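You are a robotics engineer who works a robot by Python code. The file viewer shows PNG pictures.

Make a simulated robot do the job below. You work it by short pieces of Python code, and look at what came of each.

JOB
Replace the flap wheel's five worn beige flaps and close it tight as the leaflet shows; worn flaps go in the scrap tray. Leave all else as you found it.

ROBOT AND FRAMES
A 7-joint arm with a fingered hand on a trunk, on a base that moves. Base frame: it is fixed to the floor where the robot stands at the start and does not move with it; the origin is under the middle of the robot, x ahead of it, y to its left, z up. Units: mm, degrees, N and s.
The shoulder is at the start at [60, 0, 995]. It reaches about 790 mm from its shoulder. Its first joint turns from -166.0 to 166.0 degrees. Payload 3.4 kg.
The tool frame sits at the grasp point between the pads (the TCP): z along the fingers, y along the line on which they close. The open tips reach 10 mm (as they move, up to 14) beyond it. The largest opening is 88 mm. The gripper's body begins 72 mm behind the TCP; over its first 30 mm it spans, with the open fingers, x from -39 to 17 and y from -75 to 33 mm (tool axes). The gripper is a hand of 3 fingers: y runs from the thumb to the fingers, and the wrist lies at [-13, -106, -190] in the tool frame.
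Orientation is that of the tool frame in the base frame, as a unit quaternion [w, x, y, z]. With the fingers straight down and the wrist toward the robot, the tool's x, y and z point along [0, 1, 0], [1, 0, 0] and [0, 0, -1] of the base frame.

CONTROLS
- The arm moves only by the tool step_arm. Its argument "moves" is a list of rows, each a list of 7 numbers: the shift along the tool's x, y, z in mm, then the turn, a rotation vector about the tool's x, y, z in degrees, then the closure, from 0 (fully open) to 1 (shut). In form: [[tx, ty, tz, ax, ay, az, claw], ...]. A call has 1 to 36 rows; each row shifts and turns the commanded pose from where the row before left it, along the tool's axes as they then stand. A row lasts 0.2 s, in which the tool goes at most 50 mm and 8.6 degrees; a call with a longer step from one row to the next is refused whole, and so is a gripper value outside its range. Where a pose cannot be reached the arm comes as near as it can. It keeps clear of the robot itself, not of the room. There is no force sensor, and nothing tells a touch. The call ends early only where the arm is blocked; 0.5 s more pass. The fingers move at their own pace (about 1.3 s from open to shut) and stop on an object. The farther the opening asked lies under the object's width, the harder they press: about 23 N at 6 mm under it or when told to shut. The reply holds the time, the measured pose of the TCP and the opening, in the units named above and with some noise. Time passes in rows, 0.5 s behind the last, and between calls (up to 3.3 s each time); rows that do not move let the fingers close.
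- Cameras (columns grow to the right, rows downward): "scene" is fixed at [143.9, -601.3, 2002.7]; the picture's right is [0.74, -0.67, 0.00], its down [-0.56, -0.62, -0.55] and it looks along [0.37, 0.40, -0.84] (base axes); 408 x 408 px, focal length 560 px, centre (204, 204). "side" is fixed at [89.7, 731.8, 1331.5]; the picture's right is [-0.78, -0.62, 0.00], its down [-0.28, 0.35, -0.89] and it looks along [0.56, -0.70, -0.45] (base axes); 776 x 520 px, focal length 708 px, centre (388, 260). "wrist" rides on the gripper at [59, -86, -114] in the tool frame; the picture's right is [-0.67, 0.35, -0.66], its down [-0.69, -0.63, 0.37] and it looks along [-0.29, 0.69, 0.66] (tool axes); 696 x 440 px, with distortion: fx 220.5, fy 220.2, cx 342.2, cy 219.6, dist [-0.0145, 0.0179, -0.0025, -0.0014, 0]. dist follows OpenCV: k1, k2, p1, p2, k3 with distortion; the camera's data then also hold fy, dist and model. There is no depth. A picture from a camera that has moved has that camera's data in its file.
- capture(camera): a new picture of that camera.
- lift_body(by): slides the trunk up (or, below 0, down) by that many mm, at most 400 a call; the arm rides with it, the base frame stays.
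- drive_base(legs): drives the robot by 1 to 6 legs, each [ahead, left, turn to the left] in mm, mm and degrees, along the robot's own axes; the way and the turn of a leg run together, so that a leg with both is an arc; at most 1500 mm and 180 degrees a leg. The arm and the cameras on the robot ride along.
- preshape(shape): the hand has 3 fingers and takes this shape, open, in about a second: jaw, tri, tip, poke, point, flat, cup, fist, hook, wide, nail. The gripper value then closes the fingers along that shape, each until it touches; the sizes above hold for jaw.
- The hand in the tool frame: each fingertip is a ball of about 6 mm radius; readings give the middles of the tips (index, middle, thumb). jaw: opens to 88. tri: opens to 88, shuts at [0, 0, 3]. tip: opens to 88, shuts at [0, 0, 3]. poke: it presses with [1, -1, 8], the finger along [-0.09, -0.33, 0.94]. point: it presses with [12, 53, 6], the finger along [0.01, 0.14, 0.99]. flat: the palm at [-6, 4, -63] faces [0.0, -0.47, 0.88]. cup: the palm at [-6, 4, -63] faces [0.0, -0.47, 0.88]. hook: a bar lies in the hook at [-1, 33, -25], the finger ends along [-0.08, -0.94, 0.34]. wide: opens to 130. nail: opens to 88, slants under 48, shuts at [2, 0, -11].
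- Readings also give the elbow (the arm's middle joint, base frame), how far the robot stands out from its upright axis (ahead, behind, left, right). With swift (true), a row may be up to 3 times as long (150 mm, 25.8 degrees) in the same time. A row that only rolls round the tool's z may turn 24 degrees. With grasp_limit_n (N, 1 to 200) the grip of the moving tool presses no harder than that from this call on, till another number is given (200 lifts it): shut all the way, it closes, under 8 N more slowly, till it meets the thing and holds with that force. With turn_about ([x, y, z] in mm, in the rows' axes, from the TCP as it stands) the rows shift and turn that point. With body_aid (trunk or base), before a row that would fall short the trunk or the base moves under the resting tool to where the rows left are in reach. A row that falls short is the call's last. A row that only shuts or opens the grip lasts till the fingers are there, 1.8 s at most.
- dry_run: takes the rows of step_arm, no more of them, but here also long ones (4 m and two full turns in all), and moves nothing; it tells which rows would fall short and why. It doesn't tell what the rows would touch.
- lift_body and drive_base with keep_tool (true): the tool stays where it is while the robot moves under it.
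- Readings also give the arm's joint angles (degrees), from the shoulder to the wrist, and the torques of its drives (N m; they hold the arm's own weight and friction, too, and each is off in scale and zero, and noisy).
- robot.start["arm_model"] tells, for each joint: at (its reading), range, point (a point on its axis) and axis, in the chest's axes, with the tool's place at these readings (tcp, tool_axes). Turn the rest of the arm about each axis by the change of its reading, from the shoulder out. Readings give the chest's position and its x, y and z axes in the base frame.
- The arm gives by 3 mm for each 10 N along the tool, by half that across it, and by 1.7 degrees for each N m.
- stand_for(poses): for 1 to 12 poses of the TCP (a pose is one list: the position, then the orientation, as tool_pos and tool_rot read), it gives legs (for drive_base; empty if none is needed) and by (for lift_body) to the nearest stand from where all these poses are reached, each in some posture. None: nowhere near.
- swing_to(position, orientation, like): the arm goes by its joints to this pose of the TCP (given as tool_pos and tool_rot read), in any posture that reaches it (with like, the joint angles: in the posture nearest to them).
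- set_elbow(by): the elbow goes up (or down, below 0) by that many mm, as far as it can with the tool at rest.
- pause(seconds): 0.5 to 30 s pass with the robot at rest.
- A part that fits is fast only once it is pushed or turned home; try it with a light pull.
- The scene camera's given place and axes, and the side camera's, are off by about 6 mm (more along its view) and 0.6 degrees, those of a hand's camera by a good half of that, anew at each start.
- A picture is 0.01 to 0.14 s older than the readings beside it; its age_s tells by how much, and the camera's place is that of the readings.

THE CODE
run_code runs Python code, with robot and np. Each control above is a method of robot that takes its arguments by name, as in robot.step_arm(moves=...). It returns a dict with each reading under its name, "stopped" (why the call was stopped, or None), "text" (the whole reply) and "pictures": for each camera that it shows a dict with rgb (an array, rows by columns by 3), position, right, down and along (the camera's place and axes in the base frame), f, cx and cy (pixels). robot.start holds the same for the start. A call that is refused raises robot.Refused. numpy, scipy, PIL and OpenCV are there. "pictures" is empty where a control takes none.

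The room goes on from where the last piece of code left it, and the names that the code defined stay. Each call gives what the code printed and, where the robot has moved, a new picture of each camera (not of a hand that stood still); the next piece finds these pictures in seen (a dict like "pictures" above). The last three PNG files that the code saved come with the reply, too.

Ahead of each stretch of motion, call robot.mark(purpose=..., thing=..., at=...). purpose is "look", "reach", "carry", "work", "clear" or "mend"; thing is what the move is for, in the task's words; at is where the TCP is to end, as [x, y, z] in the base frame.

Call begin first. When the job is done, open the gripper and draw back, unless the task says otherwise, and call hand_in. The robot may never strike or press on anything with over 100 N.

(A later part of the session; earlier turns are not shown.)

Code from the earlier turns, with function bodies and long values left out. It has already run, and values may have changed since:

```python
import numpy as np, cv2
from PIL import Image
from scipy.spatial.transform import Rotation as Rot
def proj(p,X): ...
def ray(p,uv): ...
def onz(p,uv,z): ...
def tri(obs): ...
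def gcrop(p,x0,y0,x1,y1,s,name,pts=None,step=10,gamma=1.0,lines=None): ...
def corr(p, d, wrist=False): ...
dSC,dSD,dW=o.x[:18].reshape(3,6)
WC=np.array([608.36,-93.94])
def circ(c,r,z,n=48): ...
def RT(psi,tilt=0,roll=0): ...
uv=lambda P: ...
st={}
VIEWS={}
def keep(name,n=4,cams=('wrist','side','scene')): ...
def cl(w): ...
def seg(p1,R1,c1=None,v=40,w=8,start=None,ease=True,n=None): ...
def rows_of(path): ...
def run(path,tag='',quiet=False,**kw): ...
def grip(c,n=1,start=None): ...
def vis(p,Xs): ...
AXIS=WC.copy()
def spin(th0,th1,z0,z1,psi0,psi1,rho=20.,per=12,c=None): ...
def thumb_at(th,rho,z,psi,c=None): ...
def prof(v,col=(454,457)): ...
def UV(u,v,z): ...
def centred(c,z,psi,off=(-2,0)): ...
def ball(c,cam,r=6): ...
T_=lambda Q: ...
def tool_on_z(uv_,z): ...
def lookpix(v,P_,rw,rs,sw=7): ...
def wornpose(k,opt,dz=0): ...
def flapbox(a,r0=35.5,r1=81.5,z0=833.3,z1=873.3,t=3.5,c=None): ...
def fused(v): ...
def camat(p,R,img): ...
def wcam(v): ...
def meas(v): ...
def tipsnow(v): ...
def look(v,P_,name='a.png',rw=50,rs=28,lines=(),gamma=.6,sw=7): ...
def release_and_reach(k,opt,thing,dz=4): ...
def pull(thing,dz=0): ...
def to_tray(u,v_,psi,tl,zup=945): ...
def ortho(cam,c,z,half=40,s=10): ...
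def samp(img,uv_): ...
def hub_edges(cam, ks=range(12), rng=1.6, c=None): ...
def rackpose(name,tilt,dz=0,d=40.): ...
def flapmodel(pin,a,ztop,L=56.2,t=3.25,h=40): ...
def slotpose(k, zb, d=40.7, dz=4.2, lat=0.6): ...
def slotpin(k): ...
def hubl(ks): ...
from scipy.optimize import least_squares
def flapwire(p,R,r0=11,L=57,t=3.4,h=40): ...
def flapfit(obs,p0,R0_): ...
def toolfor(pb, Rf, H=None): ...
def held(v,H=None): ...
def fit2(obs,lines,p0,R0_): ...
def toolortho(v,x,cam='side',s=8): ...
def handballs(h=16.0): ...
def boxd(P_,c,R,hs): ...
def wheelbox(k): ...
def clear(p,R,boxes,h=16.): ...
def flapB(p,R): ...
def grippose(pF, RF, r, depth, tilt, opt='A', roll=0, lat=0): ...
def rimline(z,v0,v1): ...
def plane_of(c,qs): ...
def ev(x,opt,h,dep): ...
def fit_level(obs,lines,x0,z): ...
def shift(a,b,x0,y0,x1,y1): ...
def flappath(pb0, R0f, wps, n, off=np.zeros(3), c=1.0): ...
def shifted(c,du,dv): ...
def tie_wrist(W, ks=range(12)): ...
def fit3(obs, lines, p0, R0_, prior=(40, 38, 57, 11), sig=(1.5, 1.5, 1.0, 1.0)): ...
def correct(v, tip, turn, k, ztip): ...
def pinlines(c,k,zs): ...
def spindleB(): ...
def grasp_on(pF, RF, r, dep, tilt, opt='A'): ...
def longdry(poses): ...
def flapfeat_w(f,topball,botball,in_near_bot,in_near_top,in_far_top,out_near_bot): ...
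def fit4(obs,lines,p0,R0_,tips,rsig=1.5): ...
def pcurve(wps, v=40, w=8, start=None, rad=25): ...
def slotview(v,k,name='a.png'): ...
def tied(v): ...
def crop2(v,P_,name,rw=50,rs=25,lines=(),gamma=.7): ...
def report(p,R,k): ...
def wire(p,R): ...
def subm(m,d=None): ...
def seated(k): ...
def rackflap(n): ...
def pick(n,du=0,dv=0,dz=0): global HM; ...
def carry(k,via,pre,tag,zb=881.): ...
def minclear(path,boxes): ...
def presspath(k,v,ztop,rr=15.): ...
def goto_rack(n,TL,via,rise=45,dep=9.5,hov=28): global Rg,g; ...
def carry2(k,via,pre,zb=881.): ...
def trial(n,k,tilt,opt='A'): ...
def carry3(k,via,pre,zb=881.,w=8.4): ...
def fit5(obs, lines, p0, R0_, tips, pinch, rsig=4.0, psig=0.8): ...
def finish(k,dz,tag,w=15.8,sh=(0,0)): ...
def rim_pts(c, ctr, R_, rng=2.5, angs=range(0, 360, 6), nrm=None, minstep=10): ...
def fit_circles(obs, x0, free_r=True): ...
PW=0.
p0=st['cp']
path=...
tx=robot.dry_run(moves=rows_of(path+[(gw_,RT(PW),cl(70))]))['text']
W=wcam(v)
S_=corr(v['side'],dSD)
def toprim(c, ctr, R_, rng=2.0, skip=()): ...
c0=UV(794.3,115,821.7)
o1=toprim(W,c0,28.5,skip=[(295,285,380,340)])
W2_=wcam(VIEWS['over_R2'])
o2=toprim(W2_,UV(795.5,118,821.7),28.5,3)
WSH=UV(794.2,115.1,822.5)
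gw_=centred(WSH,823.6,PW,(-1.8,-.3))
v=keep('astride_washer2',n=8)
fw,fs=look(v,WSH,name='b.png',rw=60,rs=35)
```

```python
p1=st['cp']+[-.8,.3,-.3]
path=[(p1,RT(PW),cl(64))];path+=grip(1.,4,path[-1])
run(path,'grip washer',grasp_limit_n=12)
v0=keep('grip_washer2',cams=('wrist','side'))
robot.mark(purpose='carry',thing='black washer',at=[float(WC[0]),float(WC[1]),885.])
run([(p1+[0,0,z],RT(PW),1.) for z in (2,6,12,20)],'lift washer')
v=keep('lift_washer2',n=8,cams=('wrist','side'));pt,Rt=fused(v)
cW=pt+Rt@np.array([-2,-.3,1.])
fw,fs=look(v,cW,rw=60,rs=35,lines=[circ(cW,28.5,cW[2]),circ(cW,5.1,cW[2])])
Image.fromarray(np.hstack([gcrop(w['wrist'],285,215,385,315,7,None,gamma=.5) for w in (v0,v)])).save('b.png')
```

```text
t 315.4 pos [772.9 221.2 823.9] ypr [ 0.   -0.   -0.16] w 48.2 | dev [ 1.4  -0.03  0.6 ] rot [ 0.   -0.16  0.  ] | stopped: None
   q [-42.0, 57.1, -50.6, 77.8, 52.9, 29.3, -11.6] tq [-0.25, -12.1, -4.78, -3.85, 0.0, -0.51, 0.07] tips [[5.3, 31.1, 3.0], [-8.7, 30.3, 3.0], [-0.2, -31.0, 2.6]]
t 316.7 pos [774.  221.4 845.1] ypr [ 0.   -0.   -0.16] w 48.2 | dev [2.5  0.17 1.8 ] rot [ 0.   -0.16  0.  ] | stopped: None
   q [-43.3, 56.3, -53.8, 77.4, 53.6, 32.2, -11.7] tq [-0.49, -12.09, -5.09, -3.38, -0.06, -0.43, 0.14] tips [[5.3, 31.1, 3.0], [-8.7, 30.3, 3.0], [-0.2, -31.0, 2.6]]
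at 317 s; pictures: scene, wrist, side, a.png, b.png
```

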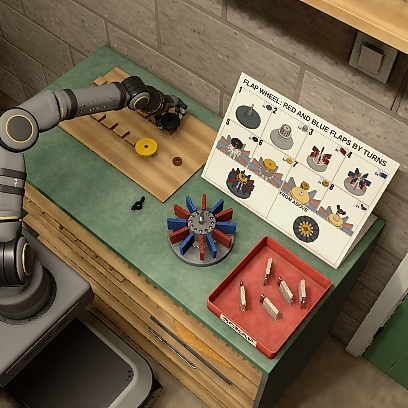

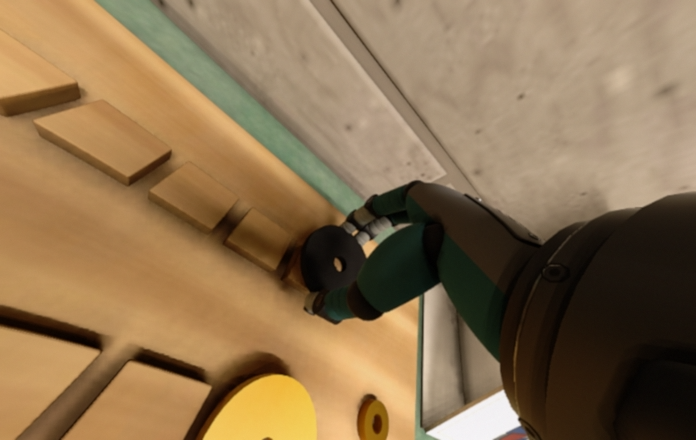

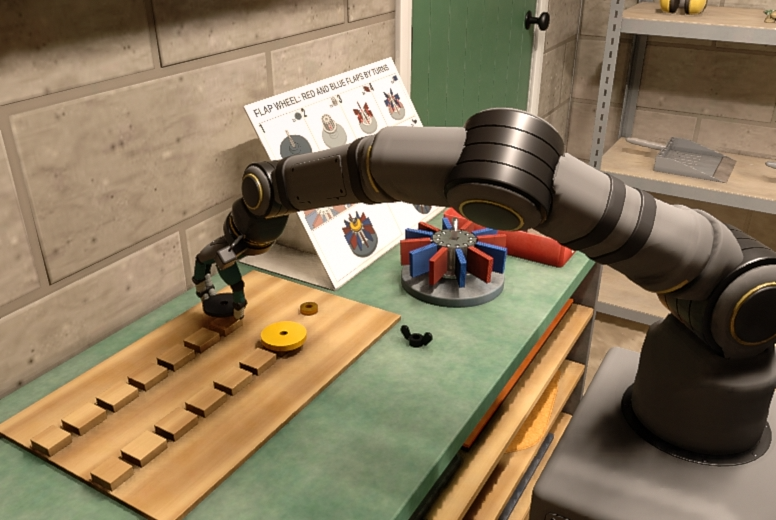

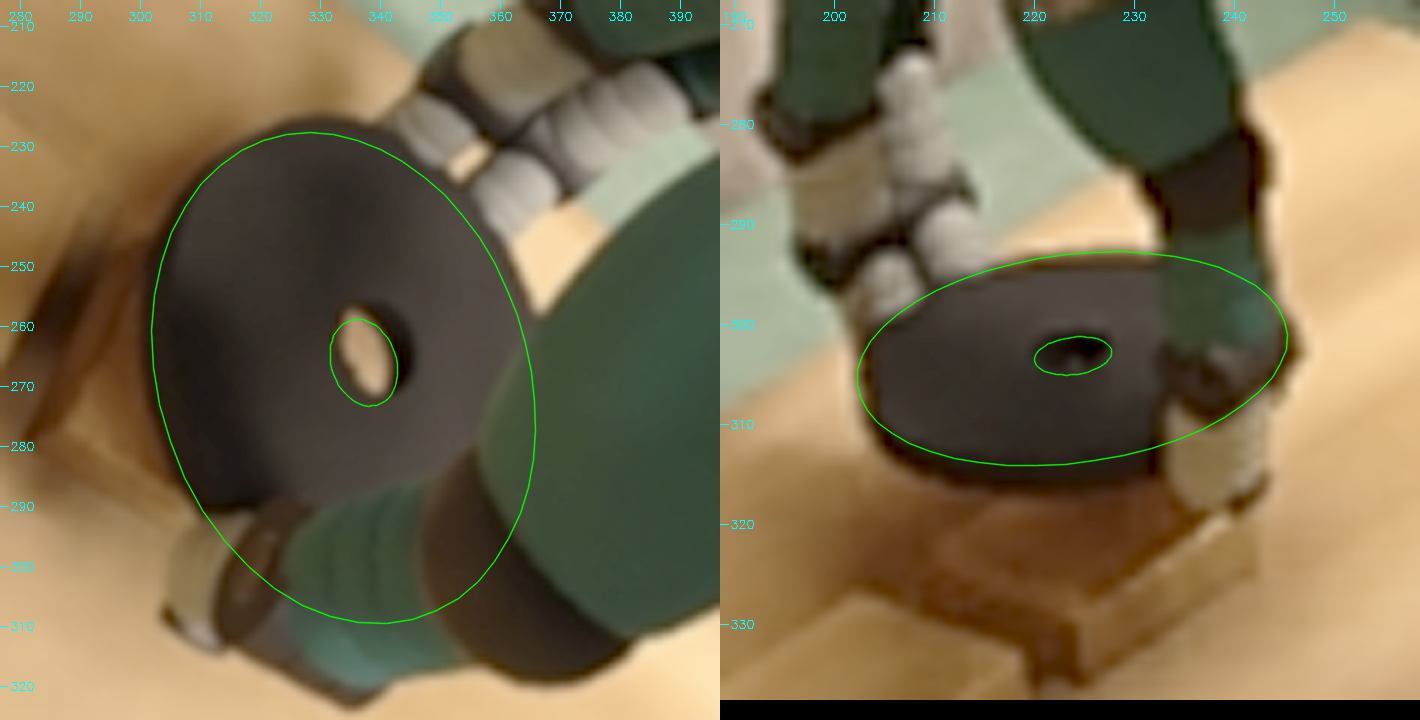

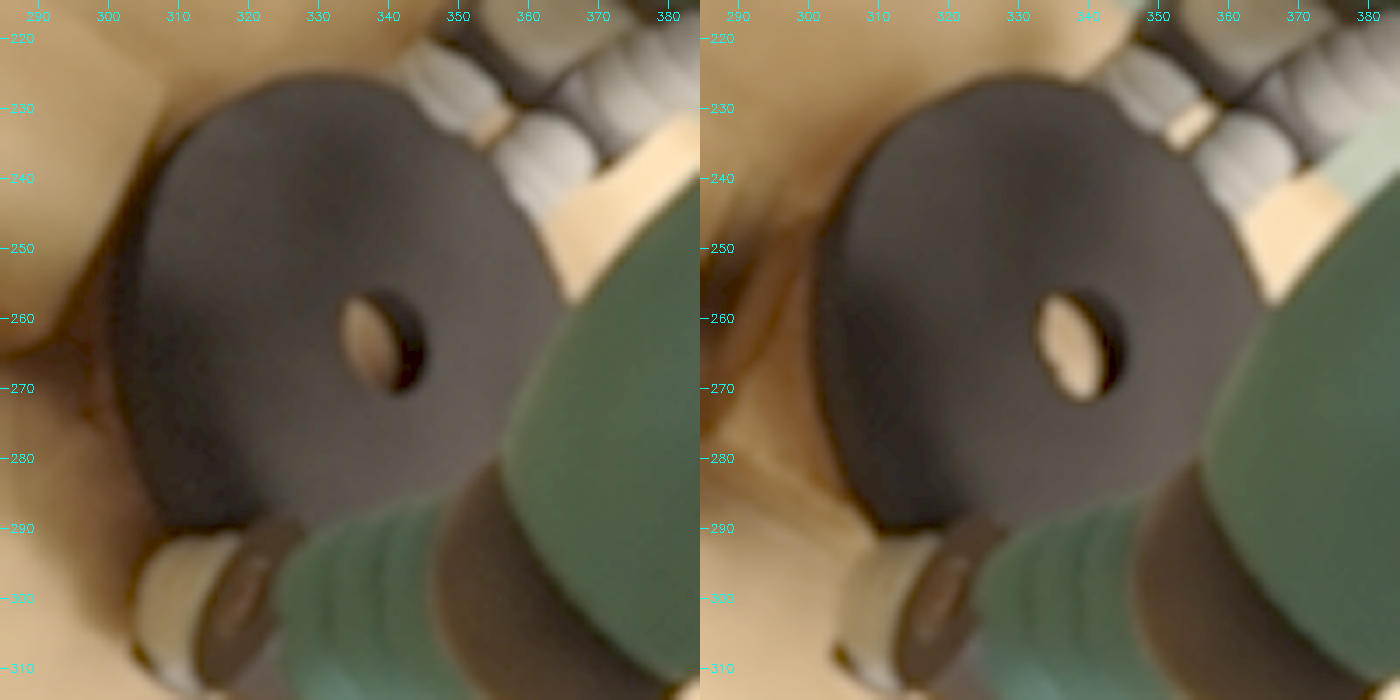

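```python
def intool(v,q,z):
    # point of a wrist pixel on the tool's plane z
    pt,Rt=fused(v);c=wcam(v);o=Rt.T@(c['position']-pt);d=Rt.T@ray(c,np.array(q));return o+d*(z-o[2])/d[2]
for z in (-1,0,1): print(z,intool(v,(339.2,264.0),z).round(1))
HW=intool(v,(339.2,264.0),0.3)
PP=35.
t=centred(WC,917.5,PP,HW[:2])
p0=st['cp']
path=pcurve([(p0+[-8,-10,50],(3,0),1),(UV(680,-30,940),(20,0),1),(t+[5,12,18],(PP,0),1)],v=36,w=8,rad=30)
path+=pcurve([(t+[0,0,12],(PP,0),1),(t,(PP,0),1)],v=12,start=path[-1],rad=10)
tx=robot.dry_run(moves=rows_of(path+[(t-[0,0,33],RT(PP),1.)]))['text'];print(len(path),tx);assert tx.startswith('every row')
run(path,'washer to spindle')
v=keep('washer_over',n=10,cams=('wrist','side'));pt,Rt=fused(v);print((pt-st['cp']).round(1))
cW=pt+Rt@HW;print(cW-np.r_[WC,0])
SPL=[circ(WC,4,907.2),np.array([np.r_[WC,875.6],np.r_[WC,920]])]
fw,fs=crop2(v,cW-[0,0,8],'a.png',rw=57,rs=28,lines=[circ(cW,28.5,cW[2]),circ(cW,5.1,cW[2]),circ(WC,33,875.6)]+SPL,gamma=.6)
fw,fs=crop2(v,cW-[0,0,8],'b.png',rw=57,rs=28,gamma=.6)
```

```text
-1 [-1.7  0.5 -1. ]
0 [-2.2  1.3  0. ]
1 [-2.8  2.   1. ]
16 every row is in reach
fingertips at the last pose, as now bent (base frame): [[629.0, -70.0, 881.0], [636.0, -82.0, 881.0], [581.0, -110.0, 881.0]]
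t 320.8 pos [607.2 -93.8 917.8] ypr [34.82 -0.21 -0.15] w 48.1 | dev [ 2.02 -2.13  0.3 ] rot [ 0.26 -0.   -0.18] | stopped: None
   q [-0.4, 24.2, -50.3, 103.2, 62.1, 65.2, -103.3] tq [-0.65, -8.35, -2.31, -4.19, 0.23, 0.02, 0.12] tips [[5.3, 31.1, 3.0], [-8.7, 30.3, 3.0], [-0.2, -31.0, 2.6]]
[ 1.7 -2.1  0.7]
[  1.74  -2.13 917.92]
at 321 s; pictures: scene, wrist, side, a.png, b.png
```

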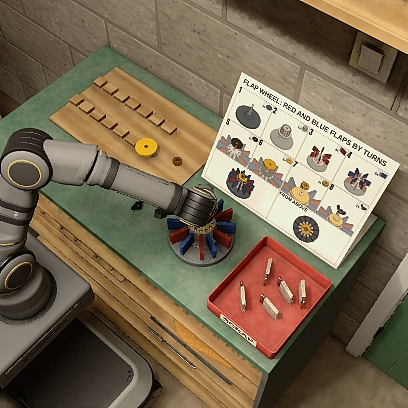

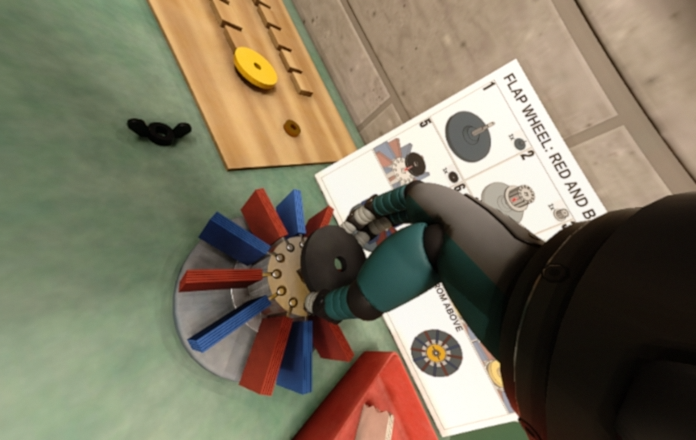

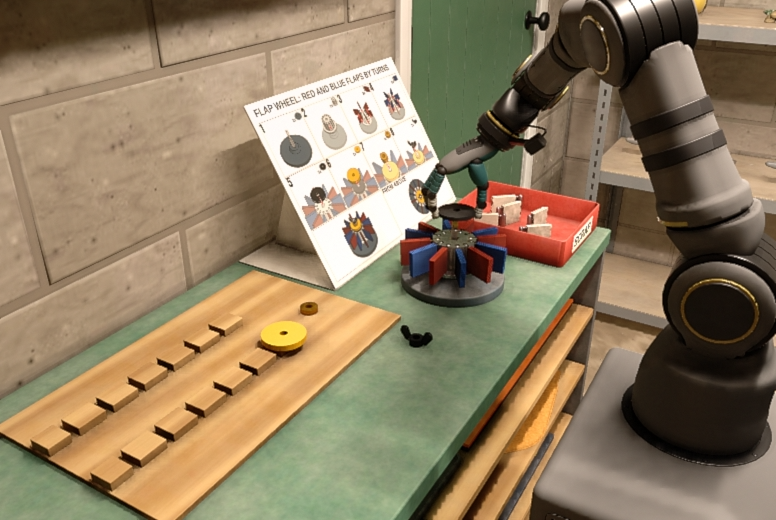

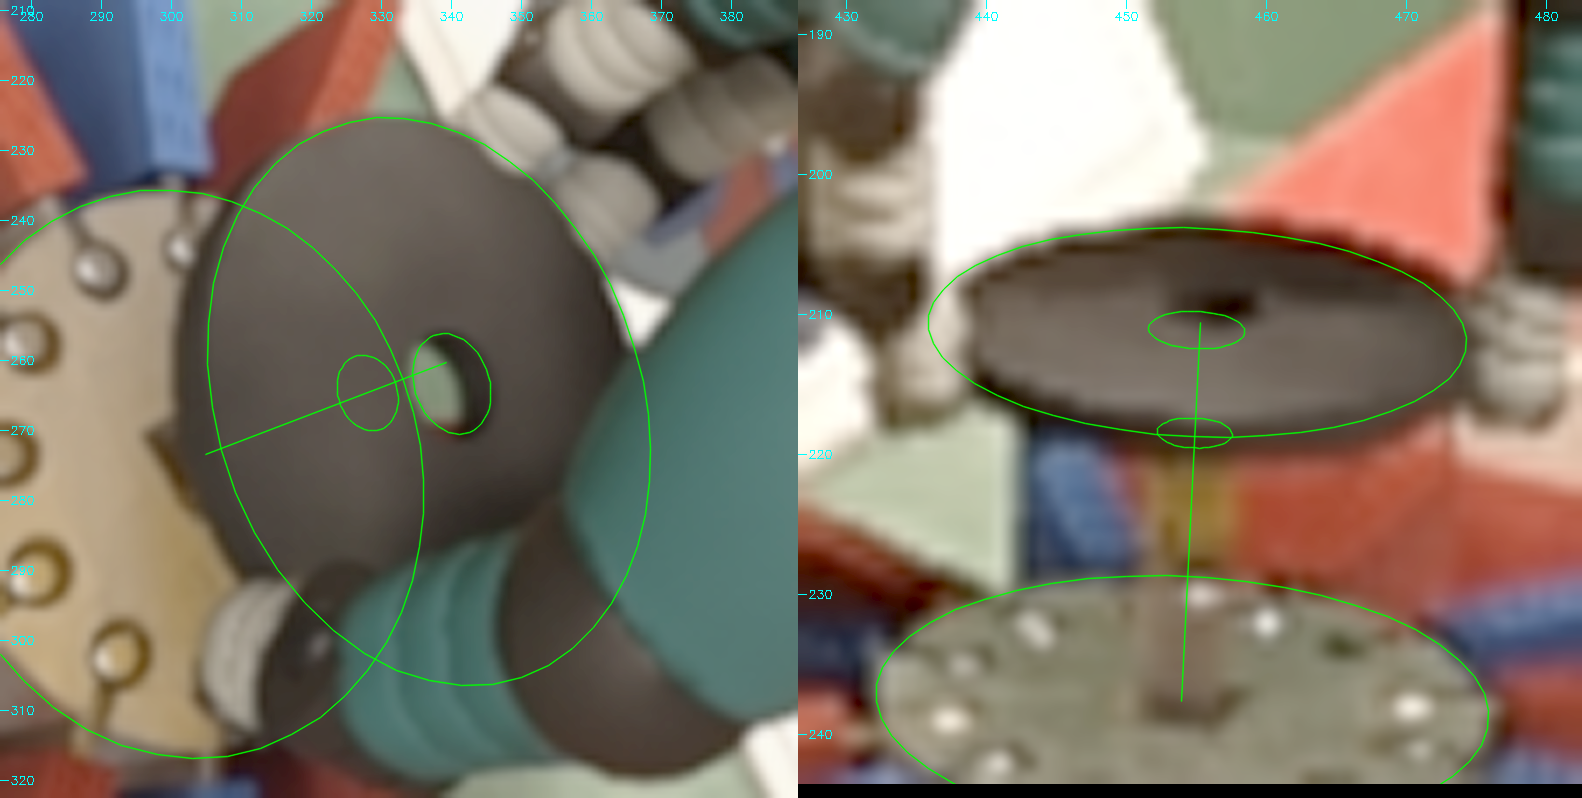

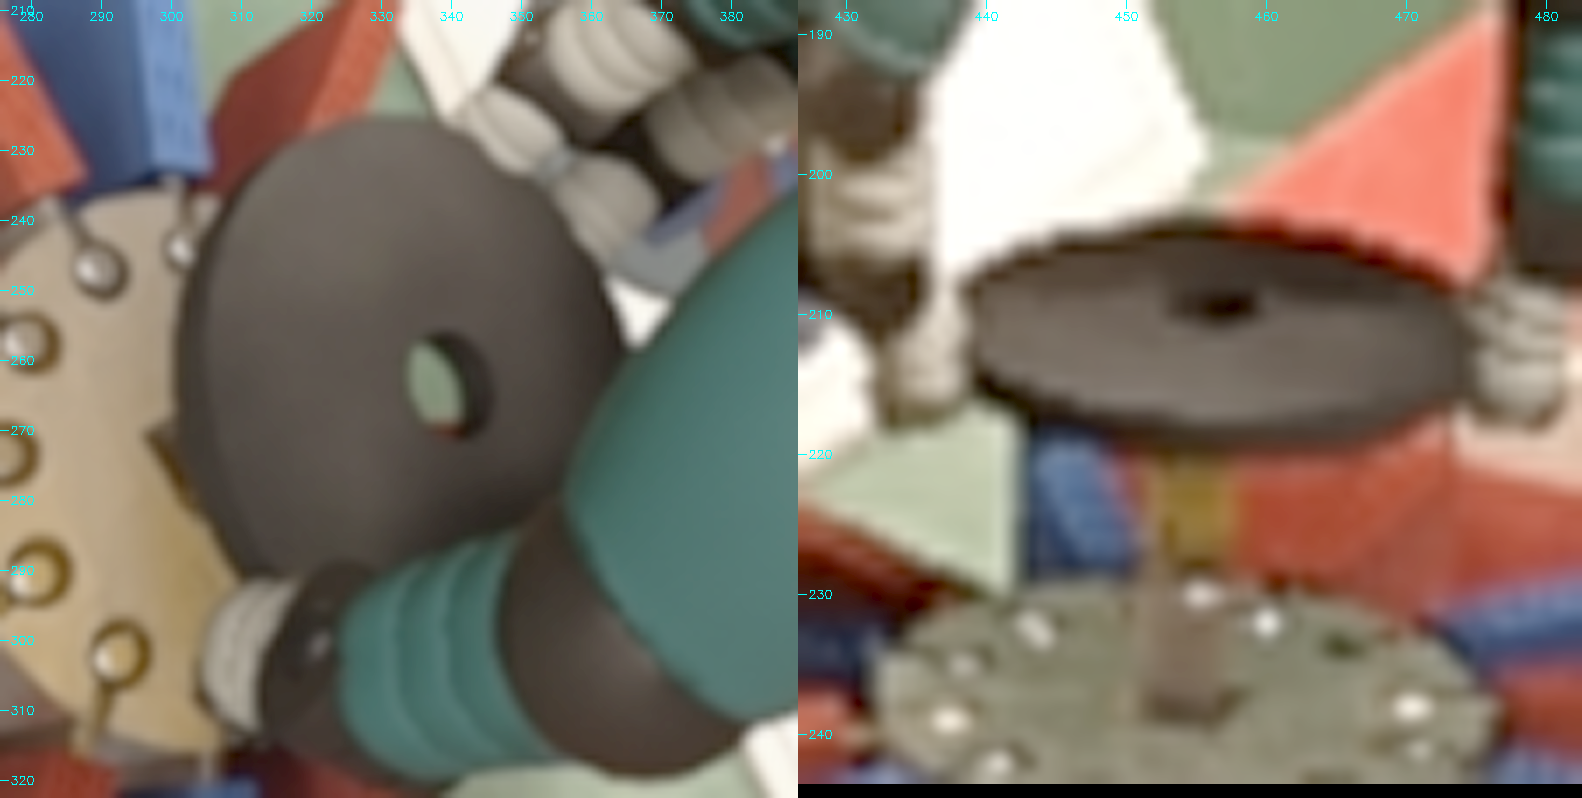

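```python
P_,e=tri([fw(450.5,385),fs(1214,309)]);print(P_-np.r_[WC,0],e,Rt.T@(P_-pt))
W2,S2=tied(v)
def discfit(c0,R_,th,sets):
    # sets: (camera, pixel, 'top'|'bot'); free: centre, two leans
    def res(x):
        A=Rot.from_rotvec([x[3],x[4],0]).as_matrix();out=[]
        for c,q,w in sets:
            o=x[:3]-(th*A[:,2] if w=='bot' else 0);a=np.linspace(0,2*np.pi,721);C=proj(c,o+(np.c_[np.cos(a),np.sin(a),0*a]*(R_ if w!='hole' else 5.1))@A.T)
            i=np.argmin(np.linalg.norm(C-q,axis=1));t=C[min(i+1,720)]-C[max(i-1,0)];t/=np.linalg.norm(t);out.append(t[0]*(q-C[i])[1]-t[1]*(q-C[i])[0])
        return np.array(out)
    s=least_squares(res,np.r_[c0,0,0],diff_step=None,x_scale=[1,1,1,.03,.03],loss='soft_l1',f_scale=.4);return s.x[:3],np.degrees(s.x[3:]),s.fun.round(1)
sets=[fw(*a)+('top',) for a in [(300,131),(385,116),(450,127),(540,188),(600,270),(630,335)]]+[fw(*a)+('bot',) for a in [(185,280),(175,380),(190,480),(225,560)]]+[fw(*a)+('hole',) for a in [(445,334),(492,390),(458,437),(409,380)]]
sets+=[fs(*a)+('top',) for a in [(1020,252),(1100,228),(1180,221),(1300,231),(1420,266),(1100,417),(1220,428),(1350,416)]]+[fs(*a)+('bot',) for a in [(1030,418),(1220,453),(1380,436)]]
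c_,lean,e=discfit(P_,28.5,4.5,sets);print(c_-np.r_[WC,0],lean,e)
```

```text
[ -0.59  -2.2  920.59] [array([ 0.44, -0.24]), array([0.15, 0.17])] [-1.1  -0.45 -2.37]
[ -0.34  -2.23 919.61] [0.81 0.5 ] [ 0.8 -0.3 -0.1 -0.1 -0.1  0.3 -0.  -0.2  0.2  0.2  0.1  0.7 -0.   0.  -0.5 -0.1  0.  -0.1 -0.1  0.6  0.4  0.2 -0.7 -0.7 -0.7]
at 321 s; pictures: none, as the robot has not moved
```

```python
HW=Rt.T@((c_+P_)/2-pt)
p1=st['cp']+[.45,2.2,-6.3]
run([(p1+[0,0,2.5],st['cR'],1.),(p1,st['cR'],1.)],'washer mouth')
v=keep('washer_mouth',n=10,cams=('wrist','side'));pt,Rt=fused(v);cW=pt+Rt@HW;print((pt-st['cp']).round(1),cW-np.r_[WC,0])
fw,fs=crop2(v,cW-[0,0,8],'a.png',rw=57,rs=28,lines=[circ(WC,28.5,cW[2]),circ(WC,5.1,cW[2]),circ(WC,33,875.6)],gamma=.6)
```

```text
t 321.8 pos [607.8 -90.5 911.6] ypr [34.82 -0.15 -0.05] w 48.1 | dev [ 2.17 -1.03  0.4 ] rot [ 0.15  0.05 -0.18] | stopped: None
   q [-0.5, 24.5, -49.7, 104.0, 62.7, 64.3, -103.9] tq [-0.4, -8.5, -2.48, -4.08, 0.22, 0.04, 0.0] tips [[5.3, 31.1, 3.0], [-8.7, 30.3, 3.0], [-0.2, -31.0, 2.6]]
[ 1.5 -1.2  0.5] [ -0.27   0.9  913.62]
at 322 s; pictures: scene, wrist, side, a.png
```

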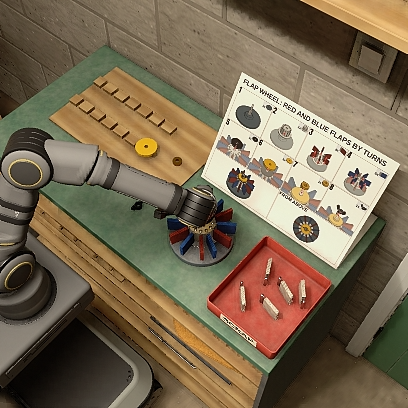

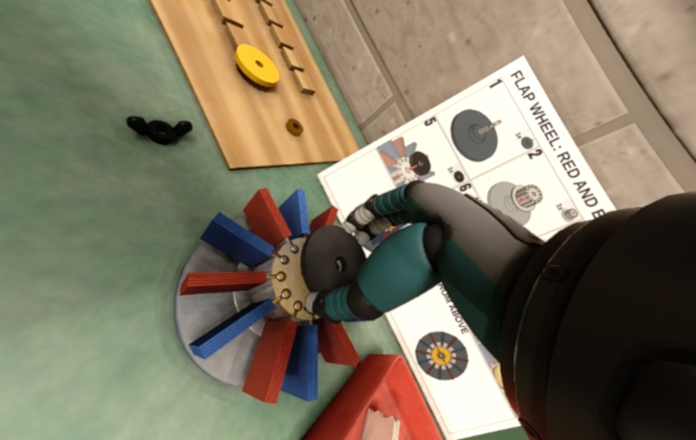

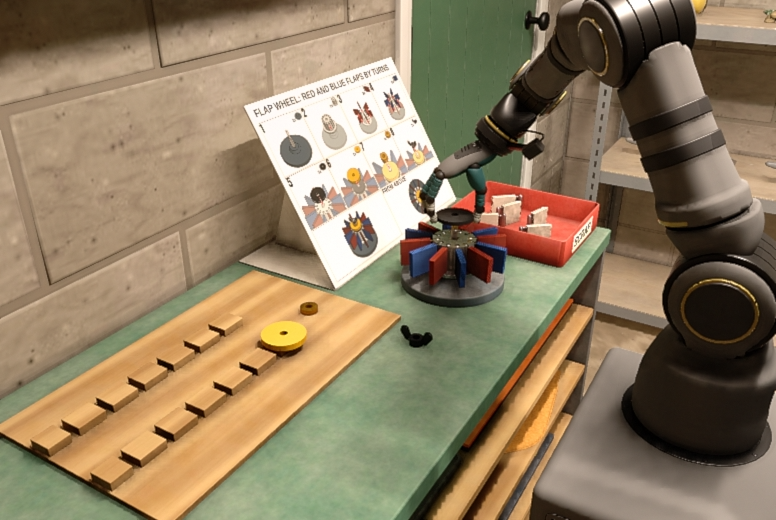

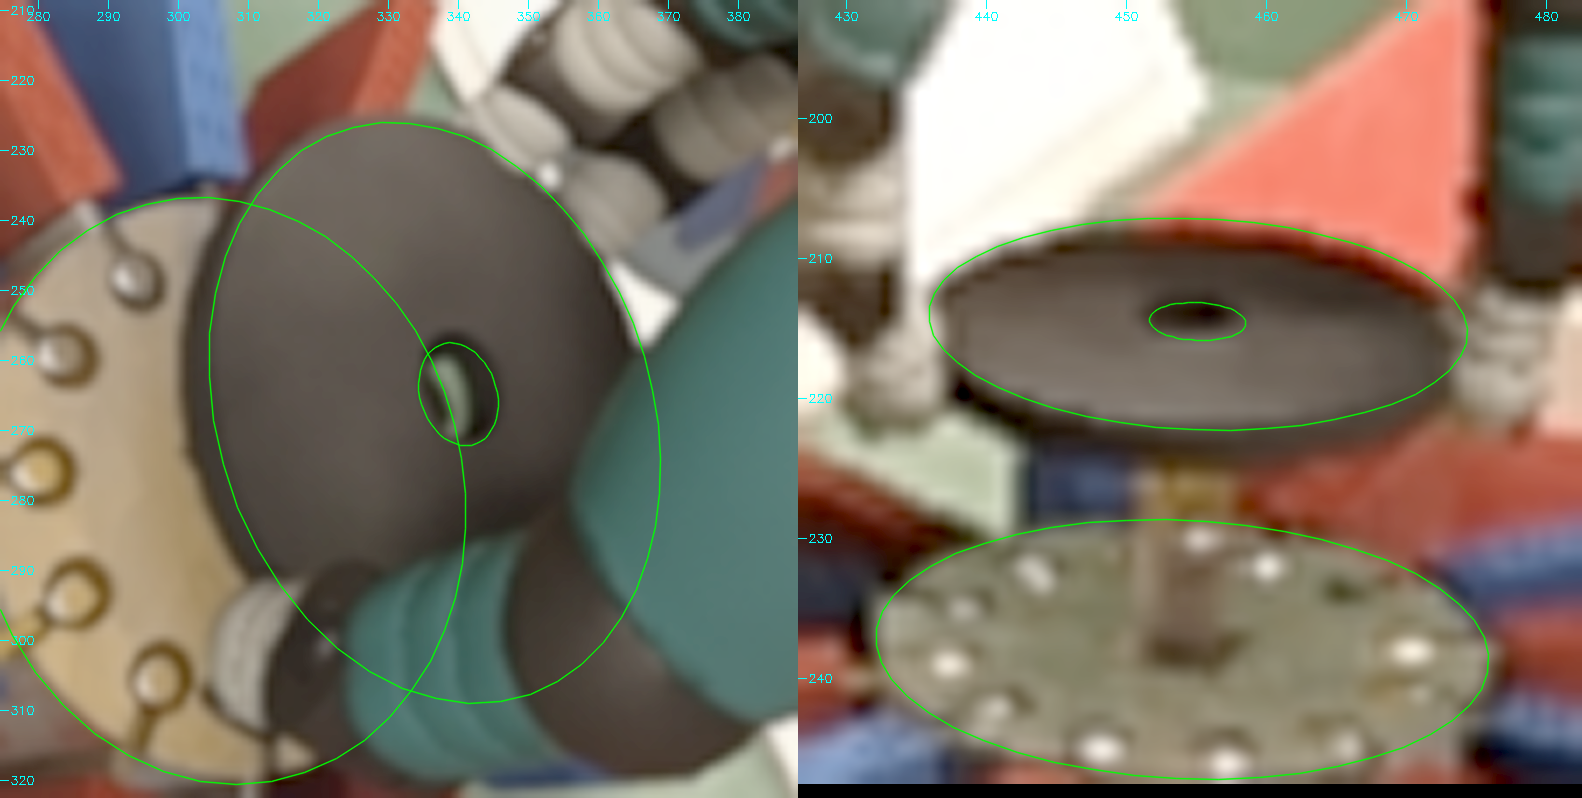

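```python
import inspect
robot.mark(purpose='carry',thing='black washer',at=[607.3,-91.3,886])
p0=st['cp'].copy();R=st['cR']
path=[(p0+[0.2,-0.6,-0.5],R,1.),(p0+[0.2,-0.6,-2],R,1.),(p0+[0.2,-0.6,-4.5],R,1.),(p0+[0.2,-0.6,-7.5],R,1.),(p0+[0.2,-0.6,-10],R,1.)]
r=run(path,'washer on')
v=keep('w_on1')
print(meas(v),v['r']['fingertips'],v['r'].get('joint_torques'))
fw,fs=crop2(v,np.r_[AXIS,903],'a.png',rw=70,rs=35)
```

```text
t 323.2 pos [607.9 -90.5 902. ] ypr [34.82 -0.21 -0.15] w 48.1 | dev [ 2.07 -0.43  0.8 ] rot [ 0.26 -0.   -0.18] | stopped: None
   q [0.3, 25.4, -48.9, 104.7, 64.0, 63.6, -105.5] tq [-0.22, -7.73, -2.27, -3.95, 0.28, 0.04, 0.05] tips [[5.3, 31.1, 3.0], [-8.7, 30.3, 3.0], [-0.2, -31.0, 2.6]]
[607.11 -90.93 902.19] [[5.3, 31.1, 3.0], [-8.7, 30.3, 3.0], [-0.2, -31.0, 2.6]] None
at 323 s; pictures: scene, wrist, side, a.png
```

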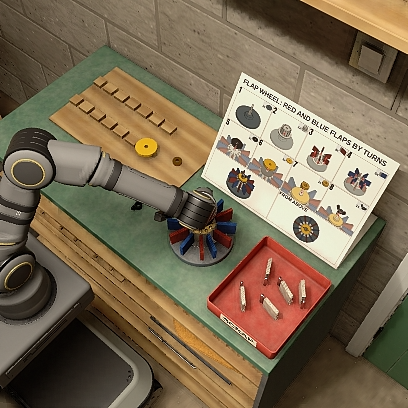

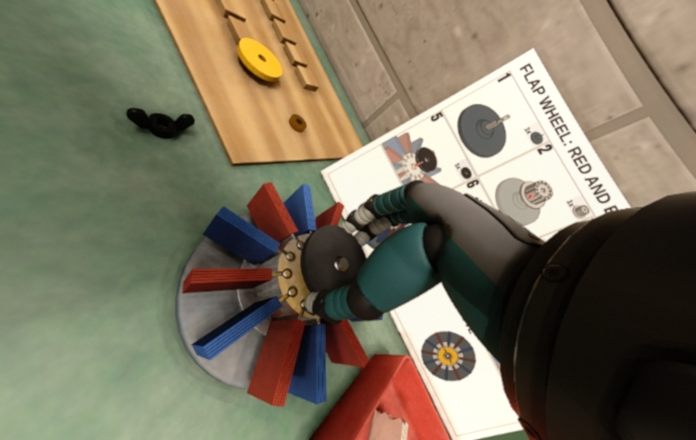

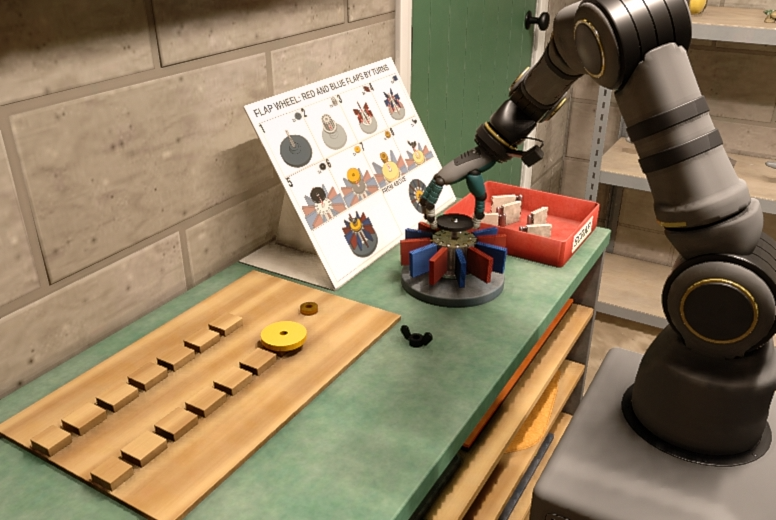

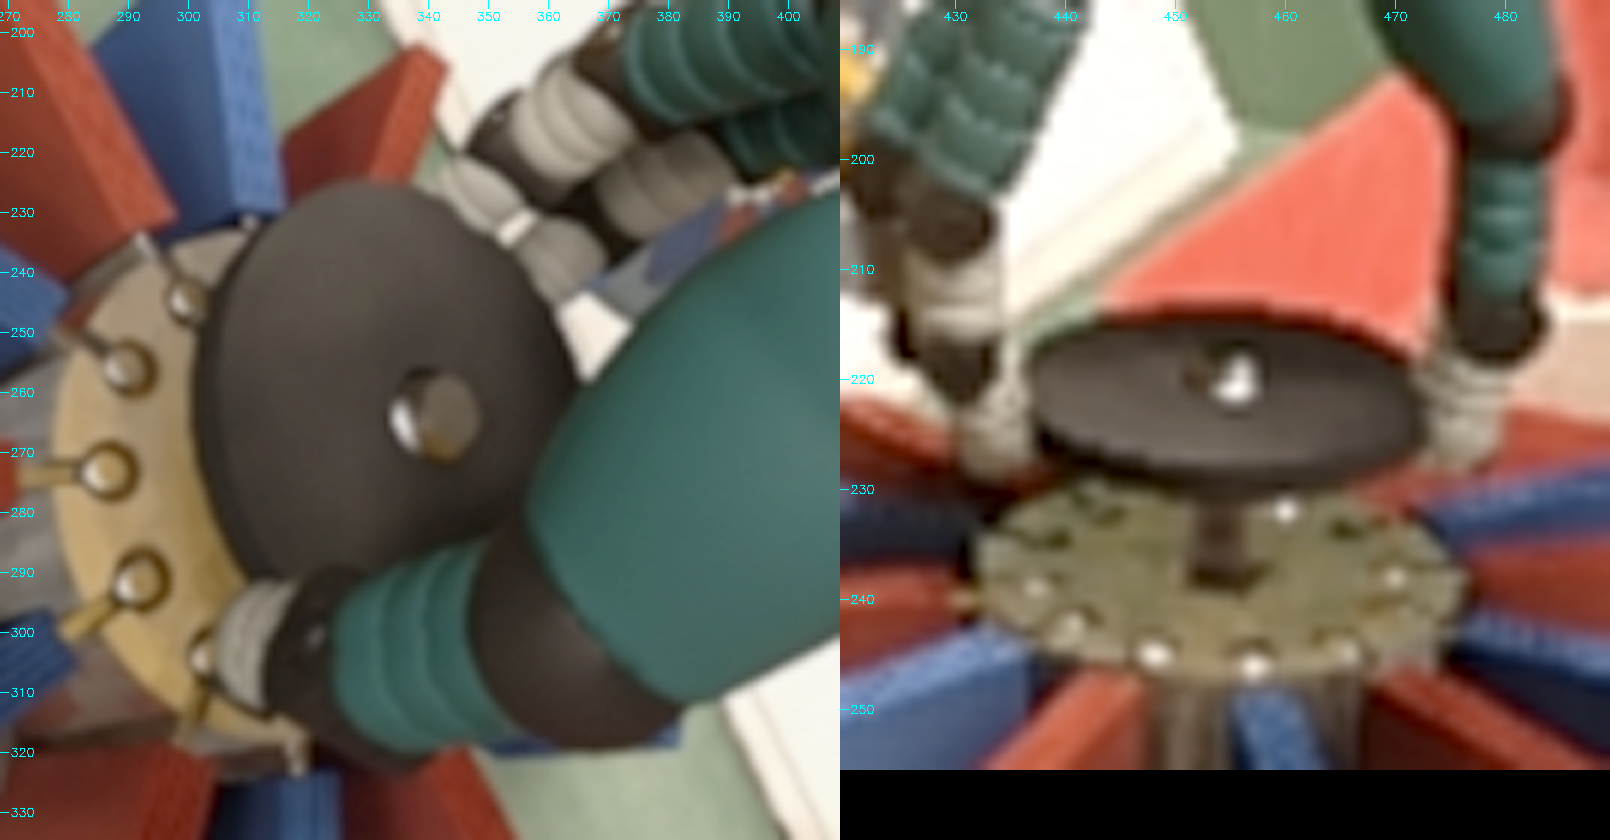

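```python
p0=st['cp'].copy();R=st['cR']
path=[(np.r_[p0[:2],z],R,1.) for z in (898.5,894.5,890.5,887.3,885.4,884.7)]
r=run(path,'washer down')
v=keep('w_on2')
print(meas(v),v['r']['fingertips'])
fw,fs=crop2(v,np.r_[AXIS,885],'a.png',rw=70,rs=35)
```

```text
t 324.7 pos [607.2 -91.1 884.4] ypr [34.82 -0.05 -0.1 ] w 48.1 | dev [ 1.37 -1.03 -0.3 ] rot [ 0.1  -0.05 -0.18] | stopped: None
   q [1.5, 27.2, -47.4, 105.7, 66.2, 62.4, -108.1] tq [-0.41, -7.77, -1.56, -3.42, 0.1, 0.12, 0.06] tips [[5.3, 31.1, 3.0], [-8.7, 30.3, 3.0], [-0.2, -31.0, 2.6]]
[607.14 -91.32 885.11] [[5.3, 31.1, 3.0], [-8.7, 30.3, 3.0], [-0.2, -31.0, 2.6]]
at 325 s; pictures: scene, wrist, side, a.png
```

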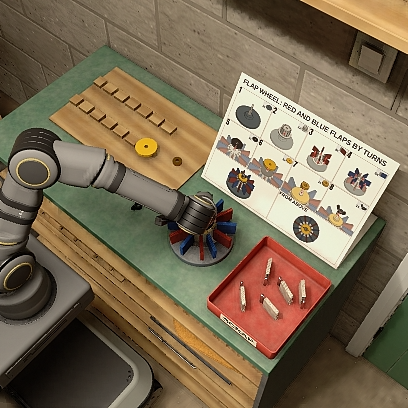

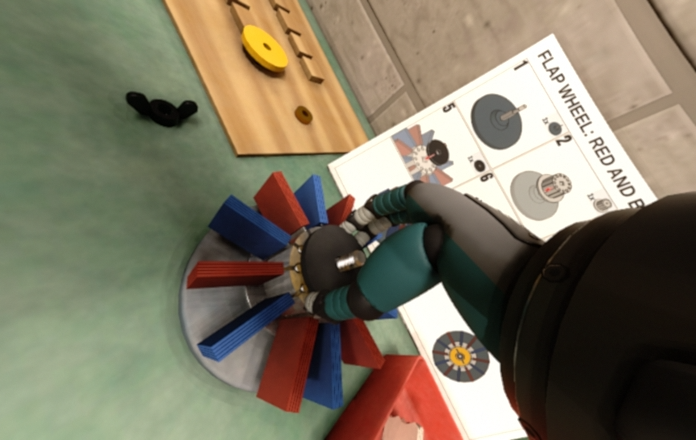

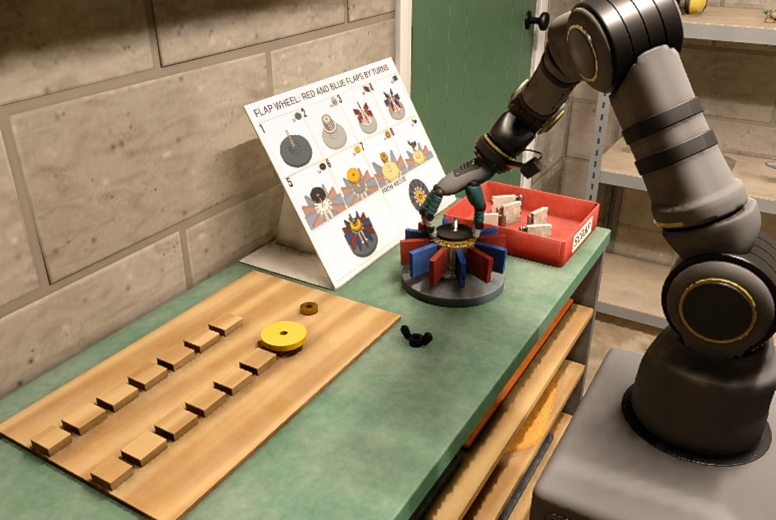

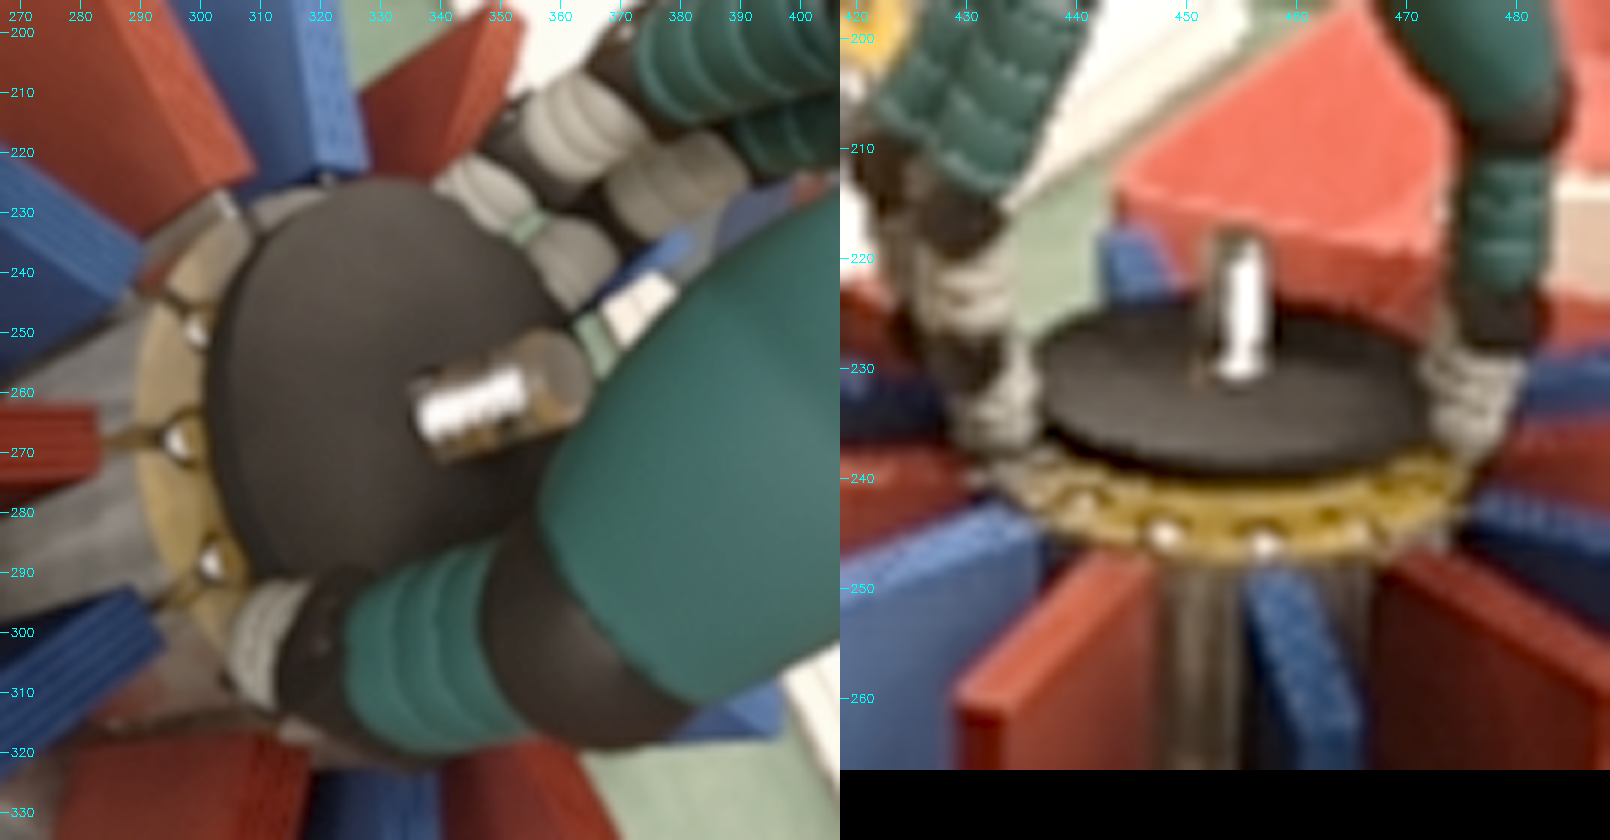

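```python
robot.mark(purpose='clear',thing='black washer',at=[607,-91,930])
p0=st['cp'].copy();R=st['cR']
path=grip(cl(70),2)+[(np.r_[p0[:2],z],R,cl(70)) for z in (888,898,912,924,928)]
r=run(path,'washer release')
v=keep('w_on3')
print(meas(v),v['r']['fingertips'])
fw,fs=crop2(v,np.r_[AXIS,880],'a.png',rw=70,rs=35,lines=[circ(AXIS,28.5,880)])
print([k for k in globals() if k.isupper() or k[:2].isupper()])
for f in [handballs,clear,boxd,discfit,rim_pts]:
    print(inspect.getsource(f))
```

```text
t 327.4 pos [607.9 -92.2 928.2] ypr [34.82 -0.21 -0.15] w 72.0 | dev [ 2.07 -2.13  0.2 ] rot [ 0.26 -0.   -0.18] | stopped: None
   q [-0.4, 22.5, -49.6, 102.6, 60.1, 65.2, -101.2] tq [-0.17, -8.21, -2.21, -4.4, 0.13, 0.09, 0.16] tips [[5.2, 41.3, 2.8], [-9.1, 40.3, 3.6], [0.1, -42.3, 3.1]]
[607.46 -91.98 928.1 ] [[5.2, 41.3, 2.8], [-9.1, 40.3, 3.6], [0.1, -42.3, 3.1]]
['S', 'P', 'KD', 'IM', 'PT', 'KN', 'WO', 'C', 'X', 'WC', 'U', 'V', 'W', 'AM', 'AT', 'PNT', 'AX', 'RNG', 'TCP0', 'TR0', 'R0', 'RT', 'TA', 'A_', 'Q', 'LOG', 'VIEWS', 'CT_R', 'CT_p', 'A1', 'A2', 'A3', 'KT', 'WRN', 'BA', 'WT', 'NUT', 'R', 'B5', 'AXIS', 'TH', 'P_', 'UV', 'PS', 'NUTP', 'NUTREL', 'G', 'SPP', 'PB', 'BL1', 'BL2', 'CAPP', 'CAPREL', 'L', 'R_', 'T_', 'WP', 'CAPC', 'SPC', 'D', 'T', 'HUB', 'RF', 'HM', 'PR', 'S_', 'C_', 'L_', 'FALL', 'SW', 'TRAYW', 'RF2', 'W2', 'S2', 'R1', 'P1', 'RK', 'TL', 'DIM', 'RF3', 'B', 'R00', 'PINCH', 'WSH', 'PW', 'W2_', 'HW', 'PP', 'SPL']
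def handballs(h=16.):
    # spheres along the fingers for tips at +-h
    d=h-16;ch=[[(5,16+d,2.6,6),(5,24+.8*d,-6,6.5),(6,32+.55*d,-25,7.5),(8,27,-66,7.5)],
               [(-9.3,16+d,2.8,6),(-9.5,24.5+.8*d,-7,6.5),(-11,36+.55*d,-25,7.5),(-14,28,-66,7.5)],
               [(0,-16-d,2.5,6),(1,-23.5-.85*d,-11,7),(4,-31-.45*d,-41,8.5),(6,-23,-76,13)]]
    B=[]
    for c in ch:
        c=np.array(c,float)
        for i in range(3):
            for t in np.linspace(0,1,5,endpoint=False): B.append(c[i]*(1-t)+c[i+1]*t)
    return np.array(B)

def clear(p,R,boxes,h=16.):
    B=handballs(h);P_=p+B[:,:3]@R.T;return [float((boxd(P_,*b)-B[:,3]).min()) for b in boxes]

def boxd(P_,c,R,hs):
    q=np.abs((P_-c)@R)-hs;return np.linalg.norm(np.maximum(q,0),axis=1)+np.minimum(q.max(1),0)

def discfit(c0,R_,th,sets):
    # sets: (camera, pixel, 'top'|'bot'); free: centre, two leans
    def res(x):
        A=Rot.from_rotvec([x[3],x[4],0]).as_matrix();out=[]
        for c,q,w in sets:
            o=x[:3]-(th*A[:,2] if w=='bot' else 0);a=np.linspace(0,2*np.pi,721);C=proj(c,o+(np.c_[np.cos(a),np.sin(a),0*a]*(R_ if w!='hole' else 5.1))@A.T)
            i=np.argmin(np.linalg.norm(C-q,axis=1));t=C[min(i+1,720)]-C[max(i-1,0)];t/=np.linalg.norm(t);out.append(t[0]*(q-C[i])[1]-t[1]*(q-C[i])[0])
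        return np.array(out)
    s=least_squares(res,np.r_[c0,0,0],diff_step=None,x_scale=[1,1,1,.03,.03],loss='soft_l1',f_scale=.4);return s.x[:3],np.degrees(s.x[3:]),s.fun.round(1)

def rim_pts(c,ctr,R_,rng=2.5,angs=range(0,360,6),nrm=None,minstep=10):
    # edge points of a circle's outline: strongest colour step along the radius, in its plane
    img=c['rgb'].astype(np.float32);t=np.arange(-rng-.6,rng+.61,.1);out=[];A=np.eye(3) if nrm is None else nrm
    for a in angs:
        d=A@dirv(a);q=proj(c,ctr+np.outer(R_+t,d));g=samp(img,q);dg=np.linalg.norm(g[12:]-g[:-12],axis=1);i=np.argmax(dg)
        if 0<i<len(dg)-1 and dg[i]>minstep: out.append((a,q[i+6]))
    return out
at 327 s; pictures: scene, wrist, side, a.png
```

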